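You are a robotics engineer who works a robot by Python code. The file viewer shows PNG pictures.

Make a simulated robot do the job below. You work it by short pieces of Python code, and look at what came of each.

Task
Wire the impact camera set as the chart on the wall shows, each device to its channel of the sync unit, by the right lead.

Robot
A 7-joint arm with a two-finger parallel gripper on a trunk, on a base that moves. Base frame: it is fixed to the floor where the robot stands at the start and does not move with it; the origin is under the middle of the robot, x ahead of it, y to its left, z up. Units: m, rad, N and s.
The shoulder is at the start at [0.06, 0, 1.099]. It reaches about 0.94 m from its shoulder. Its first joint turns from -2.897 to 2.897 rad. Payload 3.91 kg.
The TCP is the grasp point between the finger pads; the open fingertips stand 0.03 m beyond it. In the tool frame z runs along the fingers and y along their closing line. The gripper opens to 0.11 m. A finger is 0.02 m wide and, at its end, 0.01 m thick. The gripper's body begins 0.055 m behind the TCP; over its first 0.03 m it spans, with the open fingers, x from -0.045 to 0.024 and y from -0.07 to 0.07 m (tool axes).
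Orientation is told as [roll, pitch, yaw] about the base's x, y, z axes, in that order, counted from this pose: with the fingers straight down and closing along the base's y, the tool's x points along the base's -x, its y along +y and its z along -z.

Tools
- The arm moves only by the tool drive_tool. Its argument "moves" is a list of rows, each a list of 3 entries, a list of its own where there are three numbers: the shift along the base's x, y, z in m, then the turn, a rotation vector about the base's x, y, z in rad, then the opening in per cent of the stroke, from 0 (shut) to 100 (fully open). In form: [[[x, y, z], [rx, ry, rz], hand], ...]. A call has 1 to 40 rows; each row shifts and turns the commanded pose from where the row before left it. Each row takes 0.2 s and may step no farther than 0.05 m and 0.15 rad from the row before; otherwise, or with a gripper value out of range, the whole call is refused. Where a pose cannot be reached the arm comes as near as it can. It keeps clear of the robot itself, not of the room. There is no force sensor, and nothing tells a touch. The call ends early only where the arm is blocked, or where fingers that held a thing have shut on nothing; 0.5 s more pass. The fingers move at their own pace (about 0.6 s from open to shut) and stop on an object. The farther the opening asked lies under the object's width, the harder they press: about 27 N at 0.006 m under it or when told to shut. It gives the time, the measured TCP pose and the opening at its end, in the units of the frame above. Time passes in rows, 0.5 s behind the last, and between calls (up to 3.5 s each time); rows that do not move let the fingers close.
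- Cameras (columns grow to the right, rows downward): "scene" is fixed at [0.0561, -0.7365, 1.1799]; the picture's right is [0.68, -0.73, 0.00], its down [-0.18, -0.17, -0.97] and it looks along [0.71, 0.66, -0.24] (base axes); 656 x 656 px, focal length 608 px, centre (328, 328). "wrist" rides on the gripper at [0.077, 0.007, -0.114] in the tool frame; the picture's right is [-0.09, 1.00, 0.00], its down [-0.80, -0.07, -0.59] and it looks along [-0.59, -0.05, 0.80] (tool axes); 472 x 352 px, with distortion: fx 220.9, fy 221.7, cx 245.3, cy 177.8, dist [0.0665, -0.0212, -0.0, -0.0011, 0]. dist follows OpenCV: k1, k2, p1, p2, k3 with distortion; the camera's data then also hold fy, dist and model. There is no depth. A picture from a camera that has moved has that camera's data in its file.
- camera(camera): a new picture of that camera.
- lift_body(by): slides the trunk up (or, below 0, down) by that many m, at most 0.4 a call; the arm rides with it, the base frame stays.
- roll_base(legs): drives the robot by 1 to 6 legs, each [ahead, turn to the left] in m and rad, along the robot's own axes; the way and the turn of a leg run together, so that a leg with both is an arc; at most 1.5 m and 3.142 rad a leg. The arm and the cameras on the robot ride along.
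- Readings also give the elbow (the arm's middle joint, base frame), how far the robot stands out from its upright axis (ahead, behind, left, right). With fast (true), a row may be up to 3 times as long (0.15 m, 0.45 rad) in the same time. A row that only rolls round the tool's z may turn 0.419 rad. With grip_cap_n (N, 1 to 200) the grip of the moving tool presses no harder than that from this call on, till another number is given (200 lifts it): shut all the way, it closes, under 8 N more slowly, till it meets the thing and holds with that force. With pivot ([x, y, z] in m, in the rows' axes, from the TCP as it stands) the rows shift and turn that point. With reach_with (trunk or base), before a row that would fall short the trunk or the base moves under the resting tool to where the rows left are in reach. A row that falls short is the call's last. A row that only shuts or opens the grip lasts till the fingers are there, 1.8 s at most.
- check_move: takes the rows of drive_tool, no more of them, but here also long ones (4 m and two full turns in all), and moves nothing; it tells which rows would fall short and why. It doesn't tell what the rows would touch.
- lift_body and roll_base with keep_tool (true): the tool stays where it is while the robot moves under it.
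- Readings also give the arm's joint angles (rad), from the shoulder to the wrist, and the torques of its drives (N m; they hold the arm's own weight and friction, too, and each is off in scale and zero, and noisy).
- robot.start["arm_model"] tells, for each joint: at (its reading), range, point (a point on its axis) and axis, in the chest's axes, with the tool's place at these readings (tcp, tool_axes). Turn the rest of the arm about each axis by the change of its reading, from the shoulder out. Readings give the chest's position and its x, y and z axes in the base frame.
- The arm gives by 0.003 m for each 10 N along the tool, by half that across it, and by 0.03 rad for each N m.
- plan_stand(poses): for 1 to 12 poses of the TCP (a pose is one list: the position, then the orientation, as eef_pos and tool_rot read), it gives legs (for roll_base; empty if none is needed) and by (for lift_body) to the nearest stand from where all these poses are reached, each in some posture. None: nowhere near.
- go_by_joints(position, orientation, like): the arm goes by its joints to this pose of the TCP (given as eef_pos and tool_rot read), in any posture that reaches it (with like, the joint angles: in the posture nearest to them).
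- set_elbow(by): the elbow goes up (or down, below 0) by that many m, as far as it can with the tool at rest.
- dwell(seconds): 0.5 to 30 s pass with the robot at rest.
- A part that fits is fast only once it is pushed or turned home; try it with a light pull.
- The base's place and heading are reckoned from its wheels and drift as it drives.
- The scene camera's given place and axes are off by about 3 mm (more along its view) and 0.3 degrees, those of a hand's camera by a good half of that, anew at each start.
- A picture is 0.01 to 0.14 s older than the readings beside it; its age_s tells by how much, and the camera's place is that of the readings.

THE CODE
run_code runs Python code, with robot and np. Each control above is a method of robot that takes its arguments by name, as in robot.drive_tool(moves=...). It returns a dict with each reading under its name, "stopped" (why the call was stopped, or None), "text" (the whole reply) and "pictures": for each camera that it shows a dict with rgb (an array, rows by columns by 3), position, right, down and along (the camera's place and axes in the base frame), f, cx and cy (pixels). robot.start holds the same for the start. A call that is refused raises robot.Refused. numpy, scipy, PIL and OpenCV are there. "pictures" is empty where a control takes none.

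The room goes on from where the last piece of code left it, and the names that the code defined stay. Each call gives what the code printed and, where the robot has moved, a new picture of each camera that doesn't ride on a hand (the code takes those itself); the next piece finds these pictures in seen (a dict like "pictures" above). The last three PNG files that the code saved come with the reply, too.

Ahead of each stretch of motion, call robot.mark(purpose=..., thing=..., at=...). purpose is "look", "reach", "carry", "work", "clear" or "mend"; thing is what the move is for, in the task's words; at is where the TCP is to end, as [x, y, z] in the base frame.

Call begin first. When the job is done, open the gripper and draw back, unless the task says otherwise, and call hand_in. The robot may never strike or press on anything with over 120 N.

Request:
begin()

```text
The code runs in /workdir/runs/start0.
t: 0.0
eef_pos: [0.3404, -0.2329, 1.1327]
tool_rot: [0.001, 0.002, -0.001]
finger_gap: 0.1099
joint angles: [0.115, 0.012, -0.583, 2.082, 0.007, 1.051, -0.702]
joint torques: [0.05, -8.06, -0.31, -7.44, -0.11, 0.09, -0.03]
elbow: [0.0925, -0.0223, 1.4792]
trunk travel left (down, up): [-0.544, 0.066]
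robot x, y, heading: [0.0006, 0.0028, -0.002]
stands out: [0.397, 0.25, 0.258, 0.303]
chest position: [-0.0003, 0.0001, 1.099]
chest axes: [[1.0, 0.0, 0.0], [0.0, 1.0, 0.0], [0.0, 0.0, 1.0]]
at 0 s; pictures: scene
```

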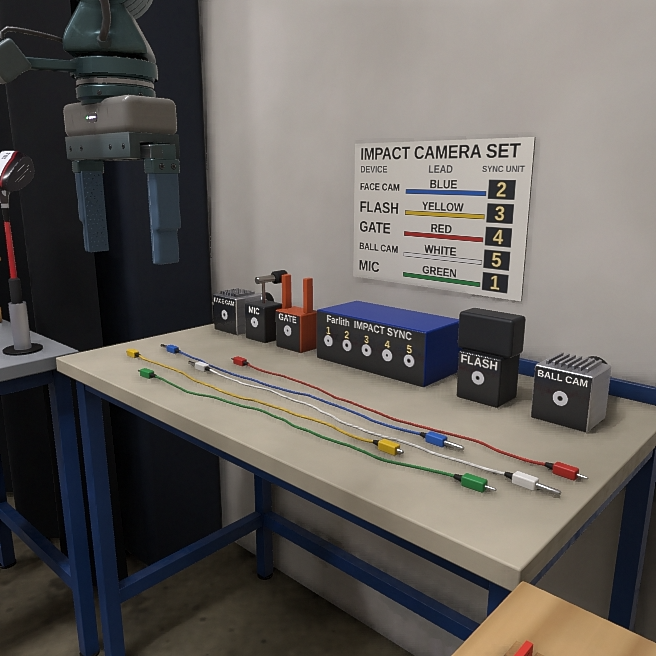

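```python
import cv2
from PIL import Image
print(robot.start.keys())
for k,v in robot.start.items():
    if k not in('pictures',): print(k,v)
s=robot.camera(camera='scene'); w=robot.camera(camera='wrist')
S=s['pictures']['scene']; W=w['pictures']['wrist']
for P in(S,W):
    print({k:v for k,v in P.items() if k!='rgb'})
Image.fromarray(S['rgb']).resize((1968,1968),Image.LANCZOS).crop((300,700,1968,1650)).save('s.png')
Image.fromarray(W['rgb']).resize((1416,1056),Image.LANCZOS).save('w.png')
Image.fromarray(S['rgb']).crop((340,120,550,320)).resize((1050,1000),Image.LANCZOS).save('c.png')
```

```text
dict_keys(['stopped', 'text', 't', 'eef_pos', 'tool_rot', 'finger_gap', 'joint angles', 'joint torques', 'elbow', 'trunk travel left (down, up)', 'robot x, y, heading', 'stands out', 'chest position', 'chest axes', 'pictures', 'arm_model'])
stopped None
text t: 0.0
eef_pos: [0.3404, -0.2329, 1.1327]
tool_rot: [0.001, 0.002, -0.001]
finger_gap: 0.1099
joint angles: [0.115, 0.012, -0.583, 2.082, 0.007, 1.051, -0.702]
joint torques: [0.05, -8.06, -0.31, -7.44, -0.11, 0.09, -0.03]
elbow: [0.0925, -0.0223, 1.4792]
trunk travel left (down, up): [-0.544, 0.066]
robot x, y, heading: [0.0006, 0.0028, -0.002]
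stands out: [0.397, 0.25, 0.258, 0.303]
chest position: [-0.0003, 0.0001, 1.099]
chest axes: [[1.0, 0.0, 0.0], [0.0, 1.0, 0.0], [0.0, 0.0, 1.0]]
t 0.0
eef_pos [0.3404, -0.2329, 1.1327]
tool_rot [0.001, 0.002, -0.001]
finger_gap 0.1099
joint angles [0.115, 0.012, -0.583, 2.082, 0.007, 1.051, -0.702]
joint torques [0.05, -8.06, -0.31, -7.44, -0.11, 0.09, -0.03]
elbow [0.0925, -0.0223, 1.4792]
trunk travel left (down, up) [-0.544, 0.066]
robot x, y, heading [0.0006, 0.0028, -0.002]
stands out [0.397, 0.25, 0.258, 0.303]
chest position [-0.0003, 0.0001, 1.099]
chest axes [[1.0, 0.0, 0.0], [0.0, 1.0, 0.0], [0.0, 0.0, 1.0]]
arm_model {'at': [0.11519, 0.01152, -0.58259, 2.08165, 0.00733, 1.05034, -0.70127], 'range': [[-2.86234, 2.86234], [-1.46608, 2.05949], [-2.56563, 2.56563], [0.03491, 2.56563], [-2.86234, 2.86234], [-2.00713, 2.00713], [-3.00197, 3.00197]], 'point': [[0.06, 0.0, -0.1599], [0.06, 0.0, 0.0001], [0.0613, -0.0002, 0.1141], [0.0933, -0.0248, 0.3797], [0.1821, -0.0994, 0.3568], [0.3398, -0.2326, 0.2384], [0.3398, -0.2326, 0.1684]], 'axis': [[0.0, 0.0, -1.0], [0.1149, 0.9934, 0.0], [0.0114, -0.0013, 0.9999], [0.6424, 0.7664, -0.0063], [0.6629, -0.5597, -0.4973], [0.6452, 0.764, 0.0], [0.0, 0.0, -1.0]], 'slides': [False, False, False, False, False, False, False], 'tcp': [0.3398, -0.2326, 0.0334], 'tool_axes': [[-1.0, 0.0, 0.0], [0.0, 1.0, 0.0], [0.0, 0.0, -1.0]]}
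{'position': array([ 0.0561, -0.7365,  1.1799]), 'right': array([ 0.6781, -0.735 ,  0.    ]), 'down': array([-0.1794, -0.1655, -0.9698]), 'along': array([ 0.7127,  0.6576, -0.2441]), 'f': 608.5, 'cx': 328.0, 'cy': 328.0, 'age_s': 0.108}
{'position': array([ 0.2623, -0.2259,  1.248 ]), 'right': array([ 8.88e-02,  9.96e-01, -7.00e-04]), 'down': array([ 0.8003, -0.071 ,  0.5954]), 'along': array([ 0.593 , -0.0535, -0.8034]), 'f': 220.9, 'cx': 245.3, 'cy': 177.8, 'fy': 221.7, 'dist': array([ 0.0665, -0.0212, -0.    , -0.0011,  0.    ]), 'model': 'radial', 'age_s': 0.023}
at 0 s; pictures: s.png, w.png, c.png
```

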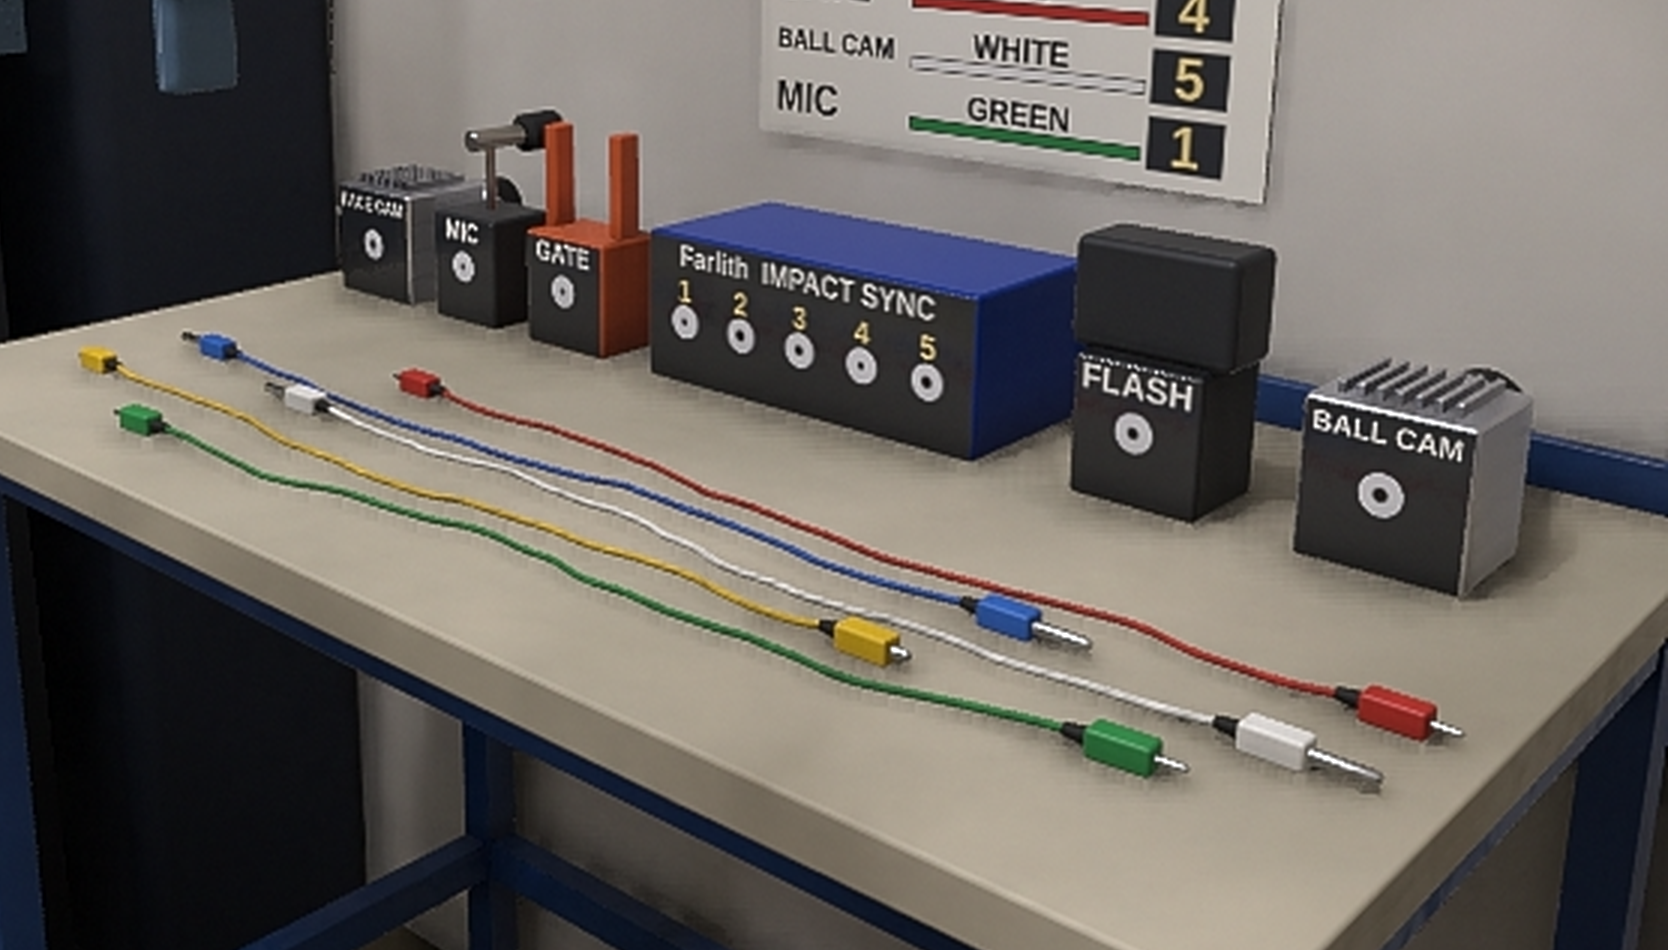

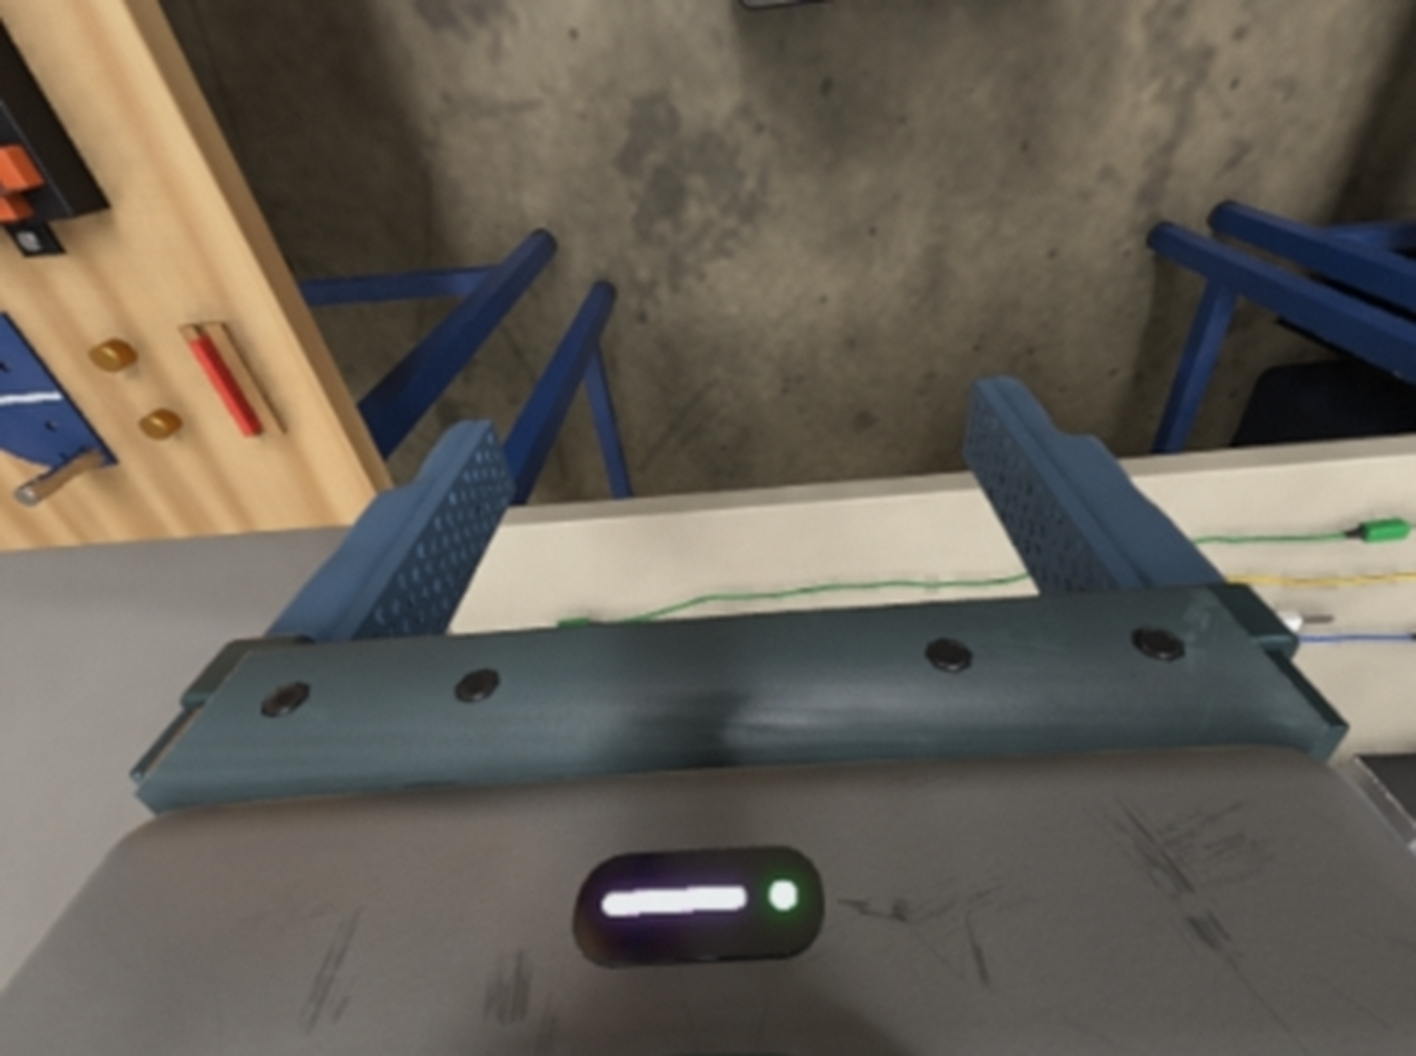

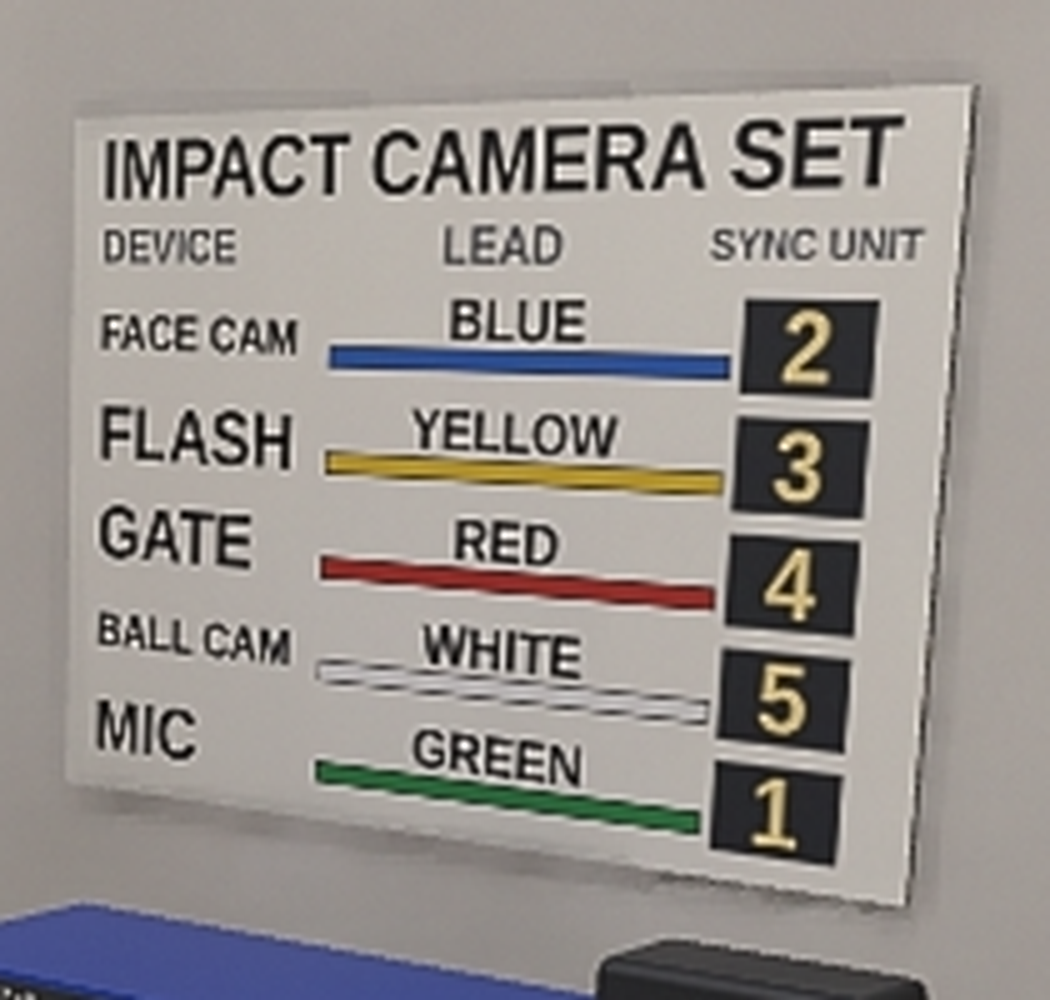

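```python
from scipy.spatial.transform import Rotation as Rot
np.set_printoptions(precision=4,suppress=True,linewidth=160)
def Kof(P): return np.array([[P['f'],0,P['cx']],[0,P.get('fy',P['f']),P['cy']],[0,0,1.]])
def Rof(P):
    R=np.array([P['right'],P['down'],P['along']]); u,_,vt=np.linalg.svd(R); return u@vt
def ray(P,u,v):
    d=P.get('dist',None)
    p=cv2.undistortPoints(np.array([[[u,v]]],float),Kof(P),None if d is None else np.array(d))[0,0]
    r=Rof(P).T@np.array([p[0],p[1],1.]); return np.array(P['position']),r/np.linalg.norm(r)
def proj(P,X):
    X=np.atleast_2d(np.array(X,float)); Xc=(X-P['position'])@Rof(P).T
    d=P.get('dist',None)
    return cv2.projectPoints(Xc,np.zeros(3),np.zeros(3),Kof(P),np.zeros(5) if d is None else np.array(d))[0][:,0]
def onz(P,u,v,z):
    o,r=ray(P,u,v); return o+r*(z-o[2])/r[2]
def onx(P,u,v,x):
    o,r=ray(P,u,v); return o+r*(x-o[0])/r[0]
def tri(*rays):
    A=np.zeros((3,3));b=np.zeros(3)
    for o,r in rays:
        M=np.eye(3)-np.outer(r,r);A+=M;b+=M@o
    X=np.linalg.solve(A,b)
    return X,[np.linalg.norm(np.cross(X-o,r)) for o,r in rays]
def zoom(P,box,k,name,grid=10,pts=None):
    x0,y0,x1,y1=box
    im=Image.fromarray(P['rgb']).crop(box).resize(((x1-x0)*k,(y1-y0)*k),Image.BICUBIC)
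    a=np.array(im).copy()
    if grid:
        for x in range((x0//grid+1)*grid,x1,grid):
            X=int((x-x0+.5)*k); cv2.line(a,(X,0),(X,8),(255,255,0),1); cv2.putText(a,str(x),(X-12,20),0,.4,(255,255,0),1)
        for y in range((y0//grid+1)*grid,y1,grid):
            Y=int((y-y0+.5)*k); cv2.line(a,(0,Y),(8,Y),(255,255,0),1); cv2.putText(a,str(y),(10,Y+4),0,.4,(255,255,0),1)
    if pts is not None:
        for u,v in pts:
            cv2.drawMarker(a,(int((u-x0+.5)*k),int((v-y0+.5)*k)),(255,0,255),cv2.MARKER_CROSS,9,1)
    if name: Image.fromarray(a).save(name)
    return a
S0,W0=S,W
print(tri(ray(S,146.5,373),ray(W,1385/3-.5,530/3-.5)))
zoom(S,(110,325,270,395),9,'a.png')
zoom(S,(360,415,600,510),7,'b.png')
zoom(W,(400,140,472,230),10,'c.png')
```

```text
(array([0.6153, 0.2377, 0.8239]), [np.float64(0.0009306279889109158), np.float64(0.0009306279889110397)])
at 0 s; pictures: a.png, b.png, c.png
```

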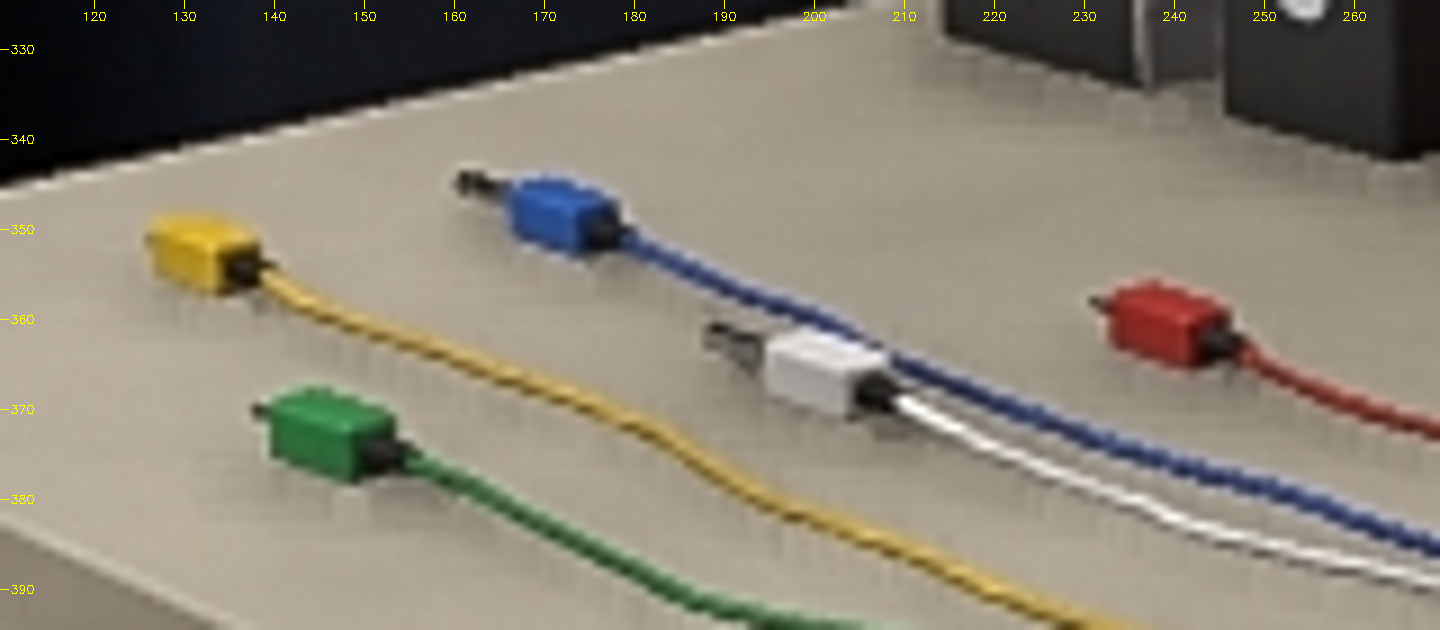

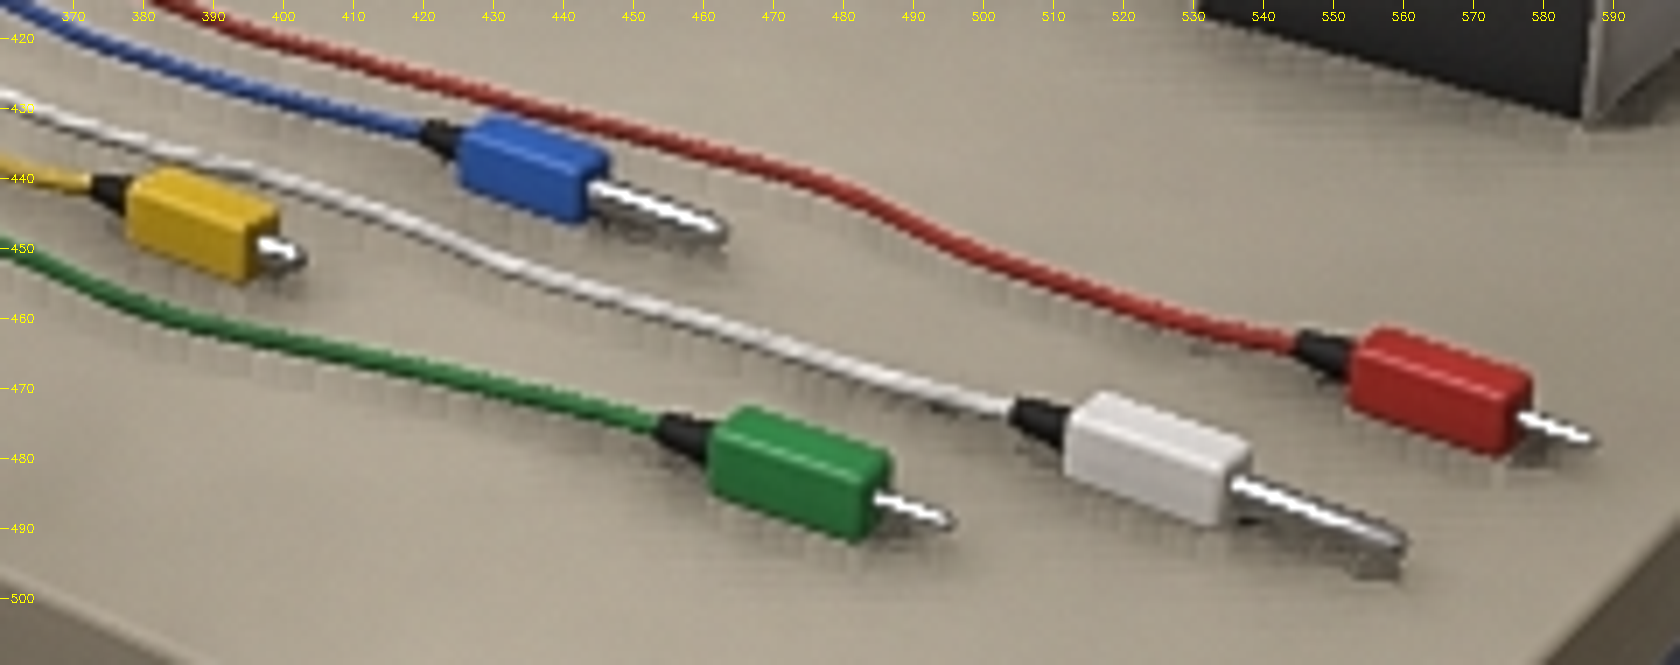

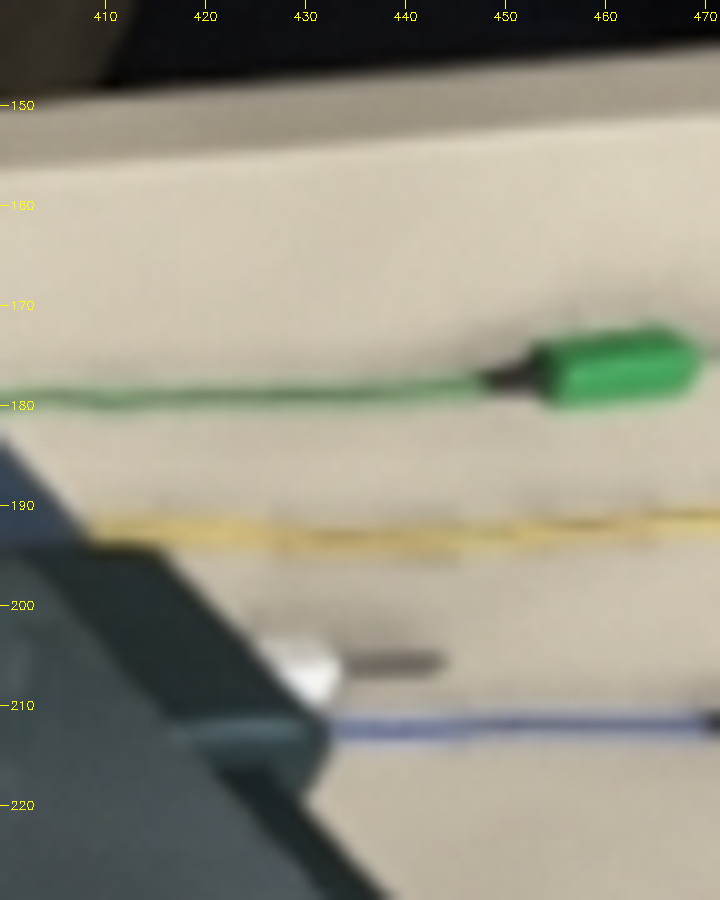

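```python
zc=0.824
pp={'gL':((139,370.3),(146.2,372.7),(155,375.3)),'yL':((126,351),(132.4,352.7),(139,354.7)),'bL':((160.3,344.5),(172.2,348.4),(179,350.4)),'wL':((188,361.5),(201.3,366),(209.3,369)),'rL':((231,358),(239.4,360.5),(247.5,362.8)),
'gR':((496,489.3),(473.7,482.3),(453.5,475.2)),'yR':((403.3,451.5),(388.5,446.5),(372.7,441.2)),'bR':((463.3,447.8),(435.8,438.8),(420,433.6)),'wR':((560.5,492.8),(525,480),(504,473.4)),'rR':((588,477.7),(565.4,470.5),(544.5,464))}
for k,(t,c,b) in pp.items():
    T,C,B=[onz(S,*q,zc) for q in(t,c,b)]
    print(k,C,'tip',np.linalg.norm(T-C).round(4),'back',np.linalg.norm(B-C).round(4),'yaw',np.degrees(np.arctan2(*(T-B)[1::-1])).round(1))
for q in [(57,358),(521,571),(656,432),(212,324)]: print('table',onz(S,*q,0.817))
zoom(S,(205,265,335,365),11,'a.png')
zoom(S,(310,295,465,395),10,'b.png')
zoom(S,(450,300,620,440),9,'c.png')
```

```text
gL [0.617  0.2398 0.824 ] tip 0.0227 back 0.0254 yaw 95.1
yL [0.6682 0.3774 0.824 ] tip 0.0213 back 0.023 yaw 95.3
bL [0.742  0.3446 0.824 ] tip 0.0452 back 0.0235 yaw 91.0
wL [0.7107 0.1984 0.824 ] tip 0.0432 back 0.0265 yaw 89.6
rL [0.7831 0.1726 0.824 ] tip 0.0256 back 0.0235 yaw 91.9
gR [ 0.6587 -0.4172  0.824 ] tip 0.0277 back 0.0271 yaw -86.1
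yR [ 0.6687 -0.2825  0.824 ] tip 0.0238 back 0.0263 yaw -87.3
bR [ 0.7331 -0.3158  0.824 ] tip 0.0431 back 0.0261 yaw -89.3
wR [ 0.7055 -0.4597  0.824 ] tip 0.0437 back 0.0265 yaw -89.4
rR [ 0.7625 -0.4857  0.824 ] tip 0.0275 back 0.0265 yaw -89.1
table [0.5558 0.4779 0.817 ]
table [ 0.5482 -0.5305  0.817 ]
table [ 0.9837 -0.5301  0.817 ]
table [0.9486 0.483  0.817 ]
at 0 s; pictures: a.png, b.png, c.png
```

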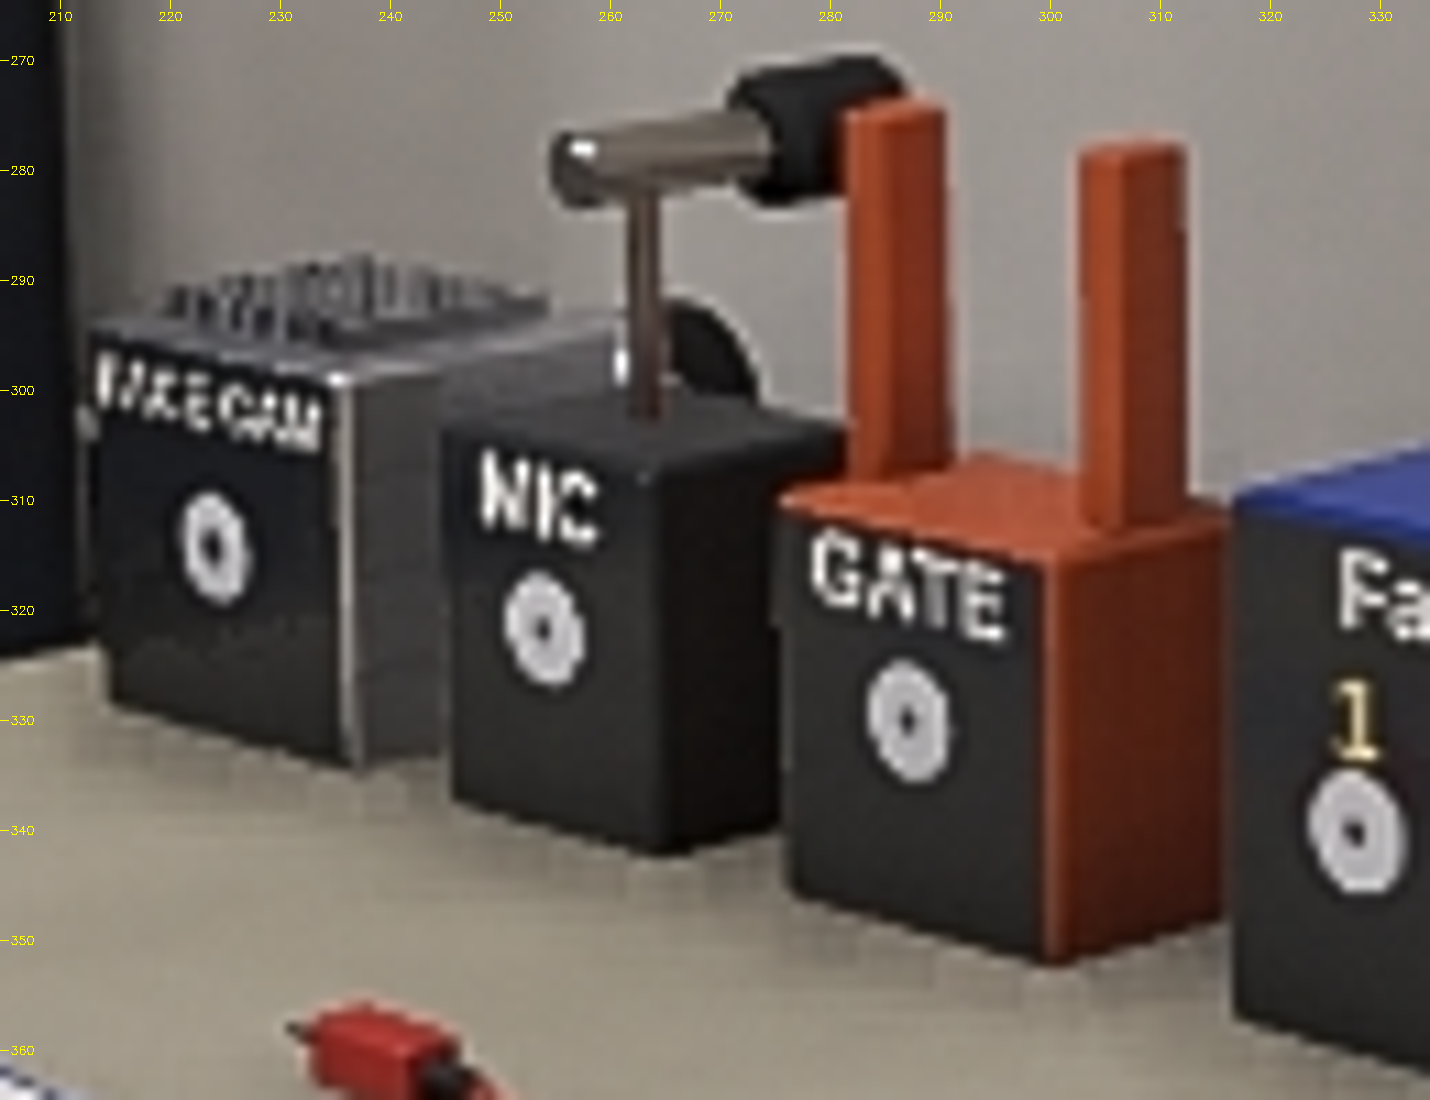

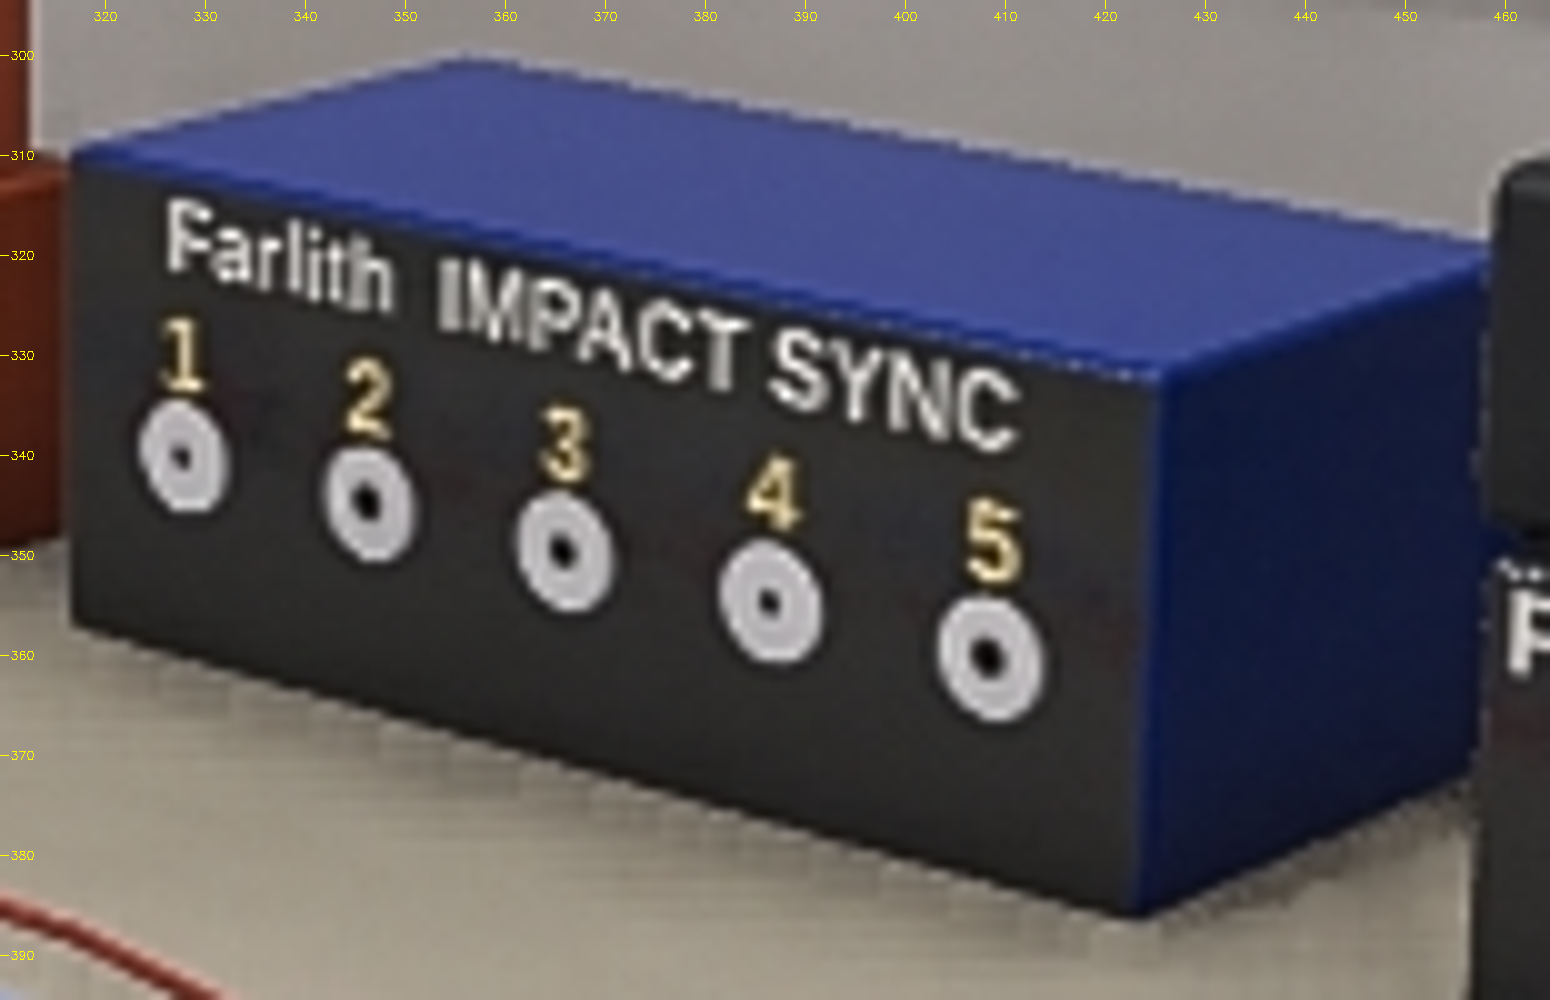

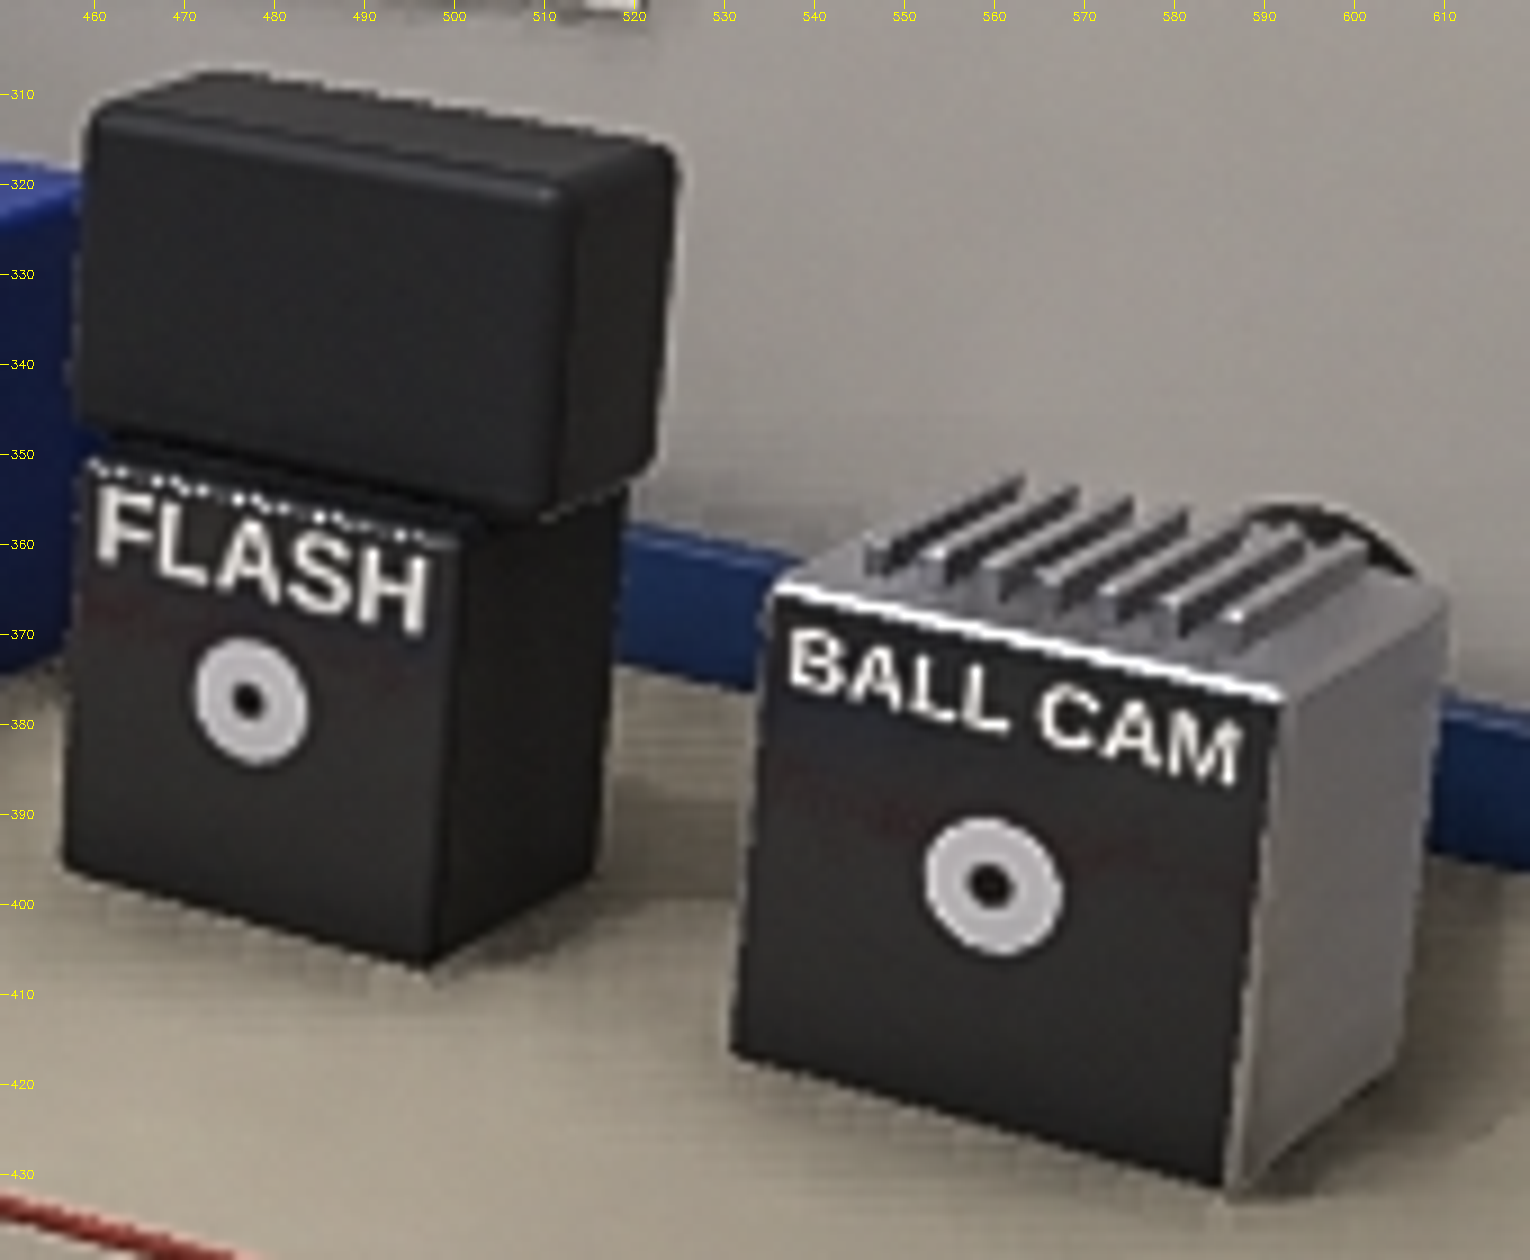

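```python
zt=0.817
faces={'face':((214.3,328.7),(236.8,334.7),None),'mic':((245.7,337.3),(264.8,342.5),None),'gate':((276.2,345.5),(300.2,352.3),(316,348)),'sync':((316.5,357),(423.4,386.5),(456,372)),'flash':((456.6,395.8),(497.5,407.3),(515.5,397)),'ball':((530.6,416.5),(586.5,432.2),(605,417.5))}
spx={'face':(224.1,314.3),'mic':(254,321.7),'gate':(287.1,330.1),'1':(327.9,340.2),'2':(346.4,344.8),'3':(365.9,349.6),'4':(386.6,354.7),'5':(408.5,360.2),'flash':(477.4,377.5),'ball':(559.8,398)}
pl={}
for k,(a,b,c) in faces.items():
    A,B=onz(S,*a,zt),onz(S,*b,zt); d=(A-B)/np.linalg.norm(A-B); n=np.array([d[1],-d[0],0]); pl[k]=(A,n)
    print(k,A,B,'w',np.linalg.norm(A-B).round(3),'yaw',np.degrees(np.arctan2(n[1],n[0])).round(1), None if c is None else onz(S,*c,zt)-B)
sock0={}
for k,q in spx.items():
    A,n=pl[k if k in pl else 'sync']; o,r=ray(S,*q); X=o+r*((A-o)@n)/(r@n); sock0[k]=X; print(k,X)
def onpl(k,q,off=0):
    A,n=pl[k]; o,r=ray(S,*q); return o+r*((A+n*off-o)@n)/(r@n)
print('sync top',onpl('sync',(425.5,332)),'flash',onpl('flash',(500,359)),onpl('flash',(512,320),0.005),'ball',onpl('ball',(592,377)),'gate',onpl('gate',(300,315)),onpl('gate',(306,278),.02),'mic',onpl('mic',(256,277),0.005))
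print('ring',onpl('ball',(552.2,398))-onpl('ball',(567.6,398)),onpl('ball',(559.8,390.2))-onpl('ball',(559.8,405.6)))
print('hole',onpl('ball',(557.2,398))-onpl('ball',(562,398)))
```

```text
face [0.9231 0.4397 0.817 ] [0.9238 0.3545 0.817 ] w 0.085 yaw 0.4 None
mic [0.9227 0.321  0.817 ] [0.9227 0.255  0.817 ] w 0.066 yaw -0.0 None
gate [0.9232 0.2181 0.817 ] [0.9217 0.1419 0.817 ] w 0.076 yaw -1.1 [ 0.0463 -0.0017  0.    ]
sync [0.9204 0.093  0.817 ] [ 0.9187 -0.1701  0.817 ] w 0.263 yaw -0.4 [0.1103 0.0007 0.    ]
flash [ 0.9177 -0.2379  0.817 ] [ 0.9164 -0.314   0.817 ] w 0.076 yaw -1.0 [0.0636 0.0002 0.    ]
ball [ 0.9158 -0.3701  0.817 ] [ 0.9144 -0.456   0.817 ] w 0.086 yaw -1.0 [ 0.0754 -0.0002  0.    ]
face [0.9234 0.399  0.8592]
mic [0.9227 0.2899 0.859 ]
gate [0.9225 0.1817 0.8583]
1 [0.9202 0.061  0.8587]
2 [0.9198 0.0116 0.8587]
3 [ 0.9195 -0.0376  0.8587]
4 [ 0.9192 -0.087   0.8587]
5 [ 0.9189 -0.1363  0.8585]
flash [ 0.9171 -0.2748  0.8583]
ball [ 0.9151 -0.4124  0.8584]
sync top [ 0.9187 -0.1699  0.9165] flash [ 0.9164 -0.3123  0.8979] [ 0.9212 -0.3251  0.9624] ball [ 0.9144 -0.4551  0.9013] gate [0.9217 0.1412 0.8978] [0.9417 0.1426 0.9728] mic [0.9277 0.2844 0.9608]
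ring [ 0.0004  0.0228 -0.0059] [0.     0.0023 0.0237]
hole [ 0.0001  0.0071 -0.0019]
at 0 s; pictures: none, as the robot has not moved
```

```python
th=np.radians(30)
poses=[[0.91,0.40,0.88,0,-th,0],[0.91,-0.41,0.88,0,-th,0],[0.91,0,0.88,0,-th,0],[0.668,0.37,0.845,0,-th,1.66],[0.742,0.335,0.845,0,-th,1.6],[0.617,0.23,0.845,0,-th,1.66],[0.783,0.16,0.845,0,-th,1.6],[0.7625,-0.475,0.845,0,-th,-1.56],[0.668,-0.27,0.845,0,-th,-1.52]]
print(robot.plan_stand(poses=poses)['text'])
print('base front',onz(W0,260,2,0.0),onz(W0,260,2,0.2))
AM=robot.start['arm_model']
R0=np.diag([-1.,1,-1])
def fk(q):
    p=np.array(AM['tcp']);R=np.array(AM['tool_axes']).T
    for i in range(6,-1,-1):
        r=Rot.from_rotvec(np.array(AM['axis'][i])*(q[i]-AM['at'][i])).as_matrix(); c=np.array(AM['point'][i])
        p=c+r@(p-c);R=r@R
    return p,R
from scipy.optimize import least_squares
def Rt(rpy): return Rot.from_euler('xyz',rpy).as_matrix()@R0
rg=np.array(AM['range'])
for bx in(0.15,0.2):
  for P in poses:
    def f(q):
        p,R=fk(q); return np.r_[p+[bx,0,1.099]-P[:3],0.3*Rot.from_matrix(R@Rt(P[3:]).T).as_rotvec(),0.001*(q-AM['at'])]
    r=least_squares(f,AM['at'],bounds=(rg[:,0],rg[:,1])); print(bx,P[:3],r.x.round(2),np.abs(r.fun[:6]).max().round(4))
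```

```text
legs: [[0.3, 0.0]]
by: 0.0
base front [ 0.2463 -0.1606  0.    ] [ 0.2488 -0.1711  0.2   ]
0.15 [0.91, 0.4, 0.88] [-0.72  1.38 -0.5   0.59  0.21  0.78  0.61] 0.0
0.15 [0.91, -0.41, 0.88] [ 0.58  1.39 -0.09  0.5   0.49  0.86 -0.83] 0.0
0.15 [0.91, 0, 0.88] [-0.1   0.96 -0.15  1.44  0.44  0.24 -0.36] 0.0
0.15 [0.668, 0.37, 0.845] [-0.12  1.01  0.57  1.68  0.06  0.36 -1.31] 0.0
0.15 [0.742, 0.335, 0.845] [-0.1   1.06  0.48  1.49  0.18  0.5  -1.43] 0.0
0.15 [0.617, 0.23, 0.845] [ 0.28  0.94  0.71  2.06 -0.14  0.23 -1.35] 0.0
0.15 [0.783, 0.16, 0.845] [ 0.2   1.04  0.45  1.51  0.23  0.64 -1.74] 0.0
0.15 [0.7625, -0.475, 0.845] [ 0.24  1.32 -0.79  1.05  0.46  0.67  0.83] 0.0
0.15 [0.668, -0.27, 0.845] [-0.29  1.08 -0.86  1.89  0.78  0.32  0.61] 0.0
0.2 [0.91, 0.4, 0.88] [-0.87  1.23 -0.56  0.98  0.29  0.6   0.56] 0.0
0.2 [0.91, -0.41, 0.88] [ 0.64  1.18 -0.01  0.94  0.53  0.66 -1.01] 0.0
0.2 [0.91, 0, 0.88] [-0.05  0.86 -0.07  1.66  0.41  0.11 -0.38] 0.0
0.2 [0.668, 0.37, 0.845] [-0.1   0.97  0.62  1.84 -0.04  0.23 -1.18] 0.0
0.2 [0.742, 0.335, 0.845] [-0.05  1.01  0.57  1.68  0.07  0.36 -1.33] 0.0
0.2 [0.617, 0.23, 0.845] [ 0.29  0.9   0.73  2.21 -0.27  0.11 -1.2 ] 0.0
0.2 [0.783, 0.16, 0.845] [ 0.29  0.99  0.56  1.72  0.13  0.51 -1.68] 0.0
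0.2 [0.7625, -0.475, 0.845] [ 0.21  1.25 -0.8   1.29  0.56  0.53  0.67] 0.0
0.2 [0.668, -0.27, 0.845] [-0.25  0.99 -0.8   2.05  0.89  0.18  0.43] 0.0
at 0 s; pictures: scene
```

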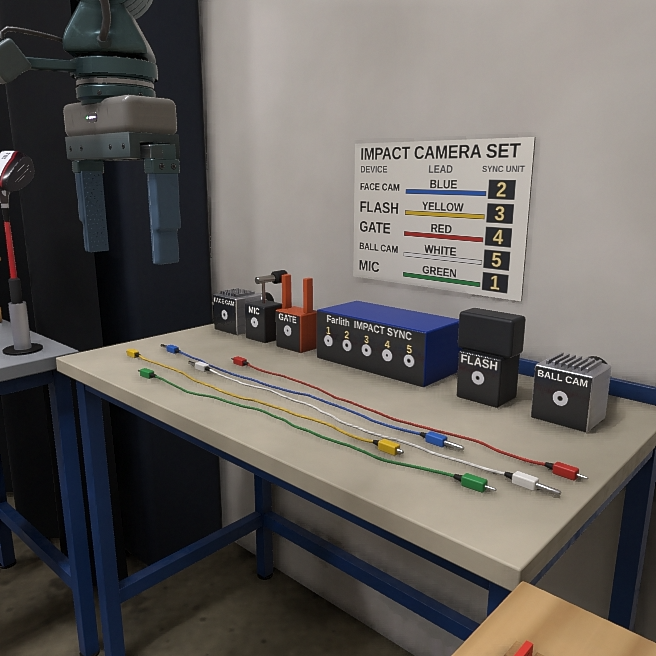

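```python
for bx,bz in((0.2,0.98),(0.2,0.92),(0.22,0.95)):
  for P in poses:
    def f(q):
        p,R=fk(q); return np.r_[p+[bx,0,bz]-P[:3],0.3*Rot.from_matrix(R@Rt(P[3:]).T).as_rotvec(),0.001*(q-np.array([0,.6,0,1.6,0,.6,0]))]
    r=least_squares(f,AM['at'],bounds=(rg[:,0],rg[:,1])); print(bx,bz,P[:3],r.x.round(2),np.abs(r.fun[:6]).max().round(4))
print([onz(W0,*q,0.0) for q in[(181,80),(201,97),(387,78)]], onz(W0,60,10,0.8), onz(W0,128,160,0.8))
```

```text
0.2 0.98 [0.91, 0.4, 0.88] [-0.74  1.01 -0.25  0.96 -0.14  0.77  0.73] 0.0
0.2 0.98 [0.91, -0.41, 0.88] [ 0.75  1.03  0.24  0.92  0.15  0.79 -0.74] 0.0
0.2 0.98 [0.91, 0, 0.88] [-0.    0.65 -0.    1.64  0.    0.33  0.  ] 0.0
0.2 0.98 [0.668, 0.37, 0.845] [ 0.06  0.8   0.86  1.86 -0.25  0.45 -0.89] 0.0
0.2 0.98 [0.742, 0.335, 0.845] [ 0.11  0.86  0.81  1.7  -0.19  0.55 -1.01] 0.0
0.2 0.98 [0.617, 0.23, 0.845] [ 0.55  0.73  1.09  2.23 -0.35  0.38 -0.98] 0.0
0.2 0.98 [0.783, 0.16, 0.845] [ 0.48  0.86  0.86  1.73 -0.15  0.7  -1.34] 0.0
0.2 0.98 [0.7625, -0.475, 0.845] [ 0.29  0.97 -0.63  1.31  0.14  0.65  0.87] 0.0
0.2 0.98 [0.668, -0.27, 0.845] [-0.35  0.73 -0.95  2.07  0.29  0.36  0.87] 0.0
0.2 0.92 [0.91, 0.4, 0.88] [-0.72  0.95 -0.21  0.89 -0.17  0.89  0.71] 0.0
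0.2 0.92 [0.91, -0.41, 0.88] [ 0.72  0.98  0.21  0.84  0.17  0.92 -0.72] 0.0
0.2 0.92 [0.91, 0, 0.88] [ 0.    0.57 -0.    1.59  0.    0.46  0.  ] 0.0
0.2 0.92 [0.668, 0.37, 0.845] [ 0.08  0.68  0.9   1.83 -0.13  0.56 -0.95] 0.0
0.2 0.92 [0.742, 0.335, 0.845] [ 0.11  0.74  0.82  1.67 -0.09  0.66 -1.05] 0.0
0.2 0.92 [0.617, 0.23, 0.845] [ 0.66  0.63  1.25  2.19 -0.22  0.52 -1.03] 0.0
0.2 0.92 [0.783, 0.16, 0.845] [ 0.48  0.74  0.86  1.7  -0.03  0.81 -1.38] 0.0
0.2 0.92 [0.7625, -0.475, 0.845] [ 0.3   0.88 -0.62  1.27  0.08  0.75  0.87] 0.0
0.2 0.92 [0.668, -0.27, 0.845] [-0.41  0.61 -1.03  2.04  0.13  0.49  0.96] 0.0
0.22 0.95 [0.91, 0.4, 0.88] [-0.77  0.92 -0.25  1.04 -0.16  0.77  0.75] 0.0
0.22 0.95 [0.91, -0.41, 0.88] [ 0.77  0.94  0.24  1.    0.17  0.8  -0.76] 0.0
0.22 0.95 [0.91, 0, 0.88] [-0.    0.56 -0.    1.7   0.    0.35  0.  ] 0.0
0.22 0.95 [0.668, 0.37, 0.845] [ 0.08  0.71  0.91  1.91 -0.21  0.46 -0.88] 0.0
0.22 0.95 [0.742, 0.335, 0.845] [ 0.13  0.77  0.85  1.76 -0.16  0.57 -1.  ] 0.0
0.22 0.95 [0.617, 0.23, 0.845] [ 0.63  0.66  1.21  2.27 -0.31  0.42 -0.96] 0.0
0.22 0.95 [0.783, 0.16, 0.845] [ 0.53  0.78  0.91  1.8  -0.11  0.71 -1.34] 0.0
0.22 0.95 [0.7625, -0.475, 0.845] [ 0.28  0.89 -0.64  1.37  0.13  0.65  0.84] 0.0
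0.22 0.95 [0.668, -0.27, 0.845] [-0.41  0.65 -1.03  2.12  0.23  0.39  0.87] 0.0
[array([ 0.5215, -0.5874,  0.    ]), array([ 0.6141, -0.5021,  0.    ]), array([0.6126, 0.476 , 0.    ])] [ 0.2425 -0.5156  0.8   ] [ 0.5172 -0.5248  0.8   ]
at 0 s; pictures: none, as the robot has not moved
```

```python
LOG=[]
def snap(tag,r=None,n=4):
    ws=[robot.camera(camera='wrist') for _ in range(n)]; ss=[robot.camera(camera='scene') for _ in range(n)]
    W=dict(ws[-1]['pictures']['wrist']); S=dict(ss[-1]['pictures']['scene'])
    W['rgb']=np.mean([w['pictures']['wrist']['rgb'] for w in ws],0).round().astype(np.uint8)
    S['rgb']=np.mean([w['pictures']['scene']['rgb'] for w in ss],0).round().astype(np.uint8)
    e=dict(tag=tag,W=W,S=S,r=r); LOG.append(e); return e
def show(r):
    print({k:r.get(k) for k in('t','stopped','eef_pos','tool_rot','finger_gap','joint angles','joint torques','chest position')})
robot.mark(purpose='reach',thing='red lead, right plug',at=[0.7625,-0.475,0.847])
r=robot.roll_base(legs=[[0.21,0]]); print(r['text'])
e1=snap('roll',r,1)
r=robot.lift_body(by=-0.14); print(r['text'])
e2=snap('low',r,1)
print(robot.camera(camera='wrist')['text'])
zoom(e1['W'],(0,0,472,240),3,'a.png',20);zoom(e2['W'],(0,0,472,240),3,'b.png',20)
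```

```text
t: 1.9
eef_pos: [0.5482, -0.2325, 1.1329]
tool_rot: [0.001, 0.002, -0.003]
finger_gap: 0.1099
joint angles: [0.115, 0.012, -0.583, 2.082, 0.007, 1.051, -0.702]
joint torques: [0.36, -7.82, -0.33, -7.35, -0.06, 0.11, -0.01]
elbow: [0.3028, -0.0225, 1.481]
trunk travel left (down, up): [-0.544, 0.066]
robot x, y, heading: [0.2078, -0.0014, -0.007]
stands out: [0.398, 0.25, 0.258, 0.303]
chest position: [0.2089, 0.0001, 1.0996]
chest axes: [[1.0, -0.0023, -0.0004], [0.0023, 1.0, 0.0], [0.0004, 0.0, 1.0]]
t: 4.1
eef_pos: [0.5482, -0.2329, 0.9934]
tool_rot: [0.001, 0.002, -0.003]
finger_gap: 0.1099
joint angles: [0.045, 0.012, -0.653, 2.082, 0.009, 1.051, -0.702]
joint torques: [0.74, -7.4, -0.26, -7.12, 0.03, 0.0, -0.03]
elbow: [0.3008, -0.0238, 1.3396]
trunk travel left (down, up): [-0.404, 0.206]
robot x, y, heading: [0.2079, -0.0014, -0.007]
stands out: [0.397, 0.25, 0.258, 0.302]
chest position: [0.2083, 0.0016, 0.959]
chest axes: [[1.0, -0.0023, -0.0001], [0.0023, 1.0, 0.0], [0.0001, 0.0, 1.0]]
taken
at 4 s; pictures: scene, a.png, b.png
```

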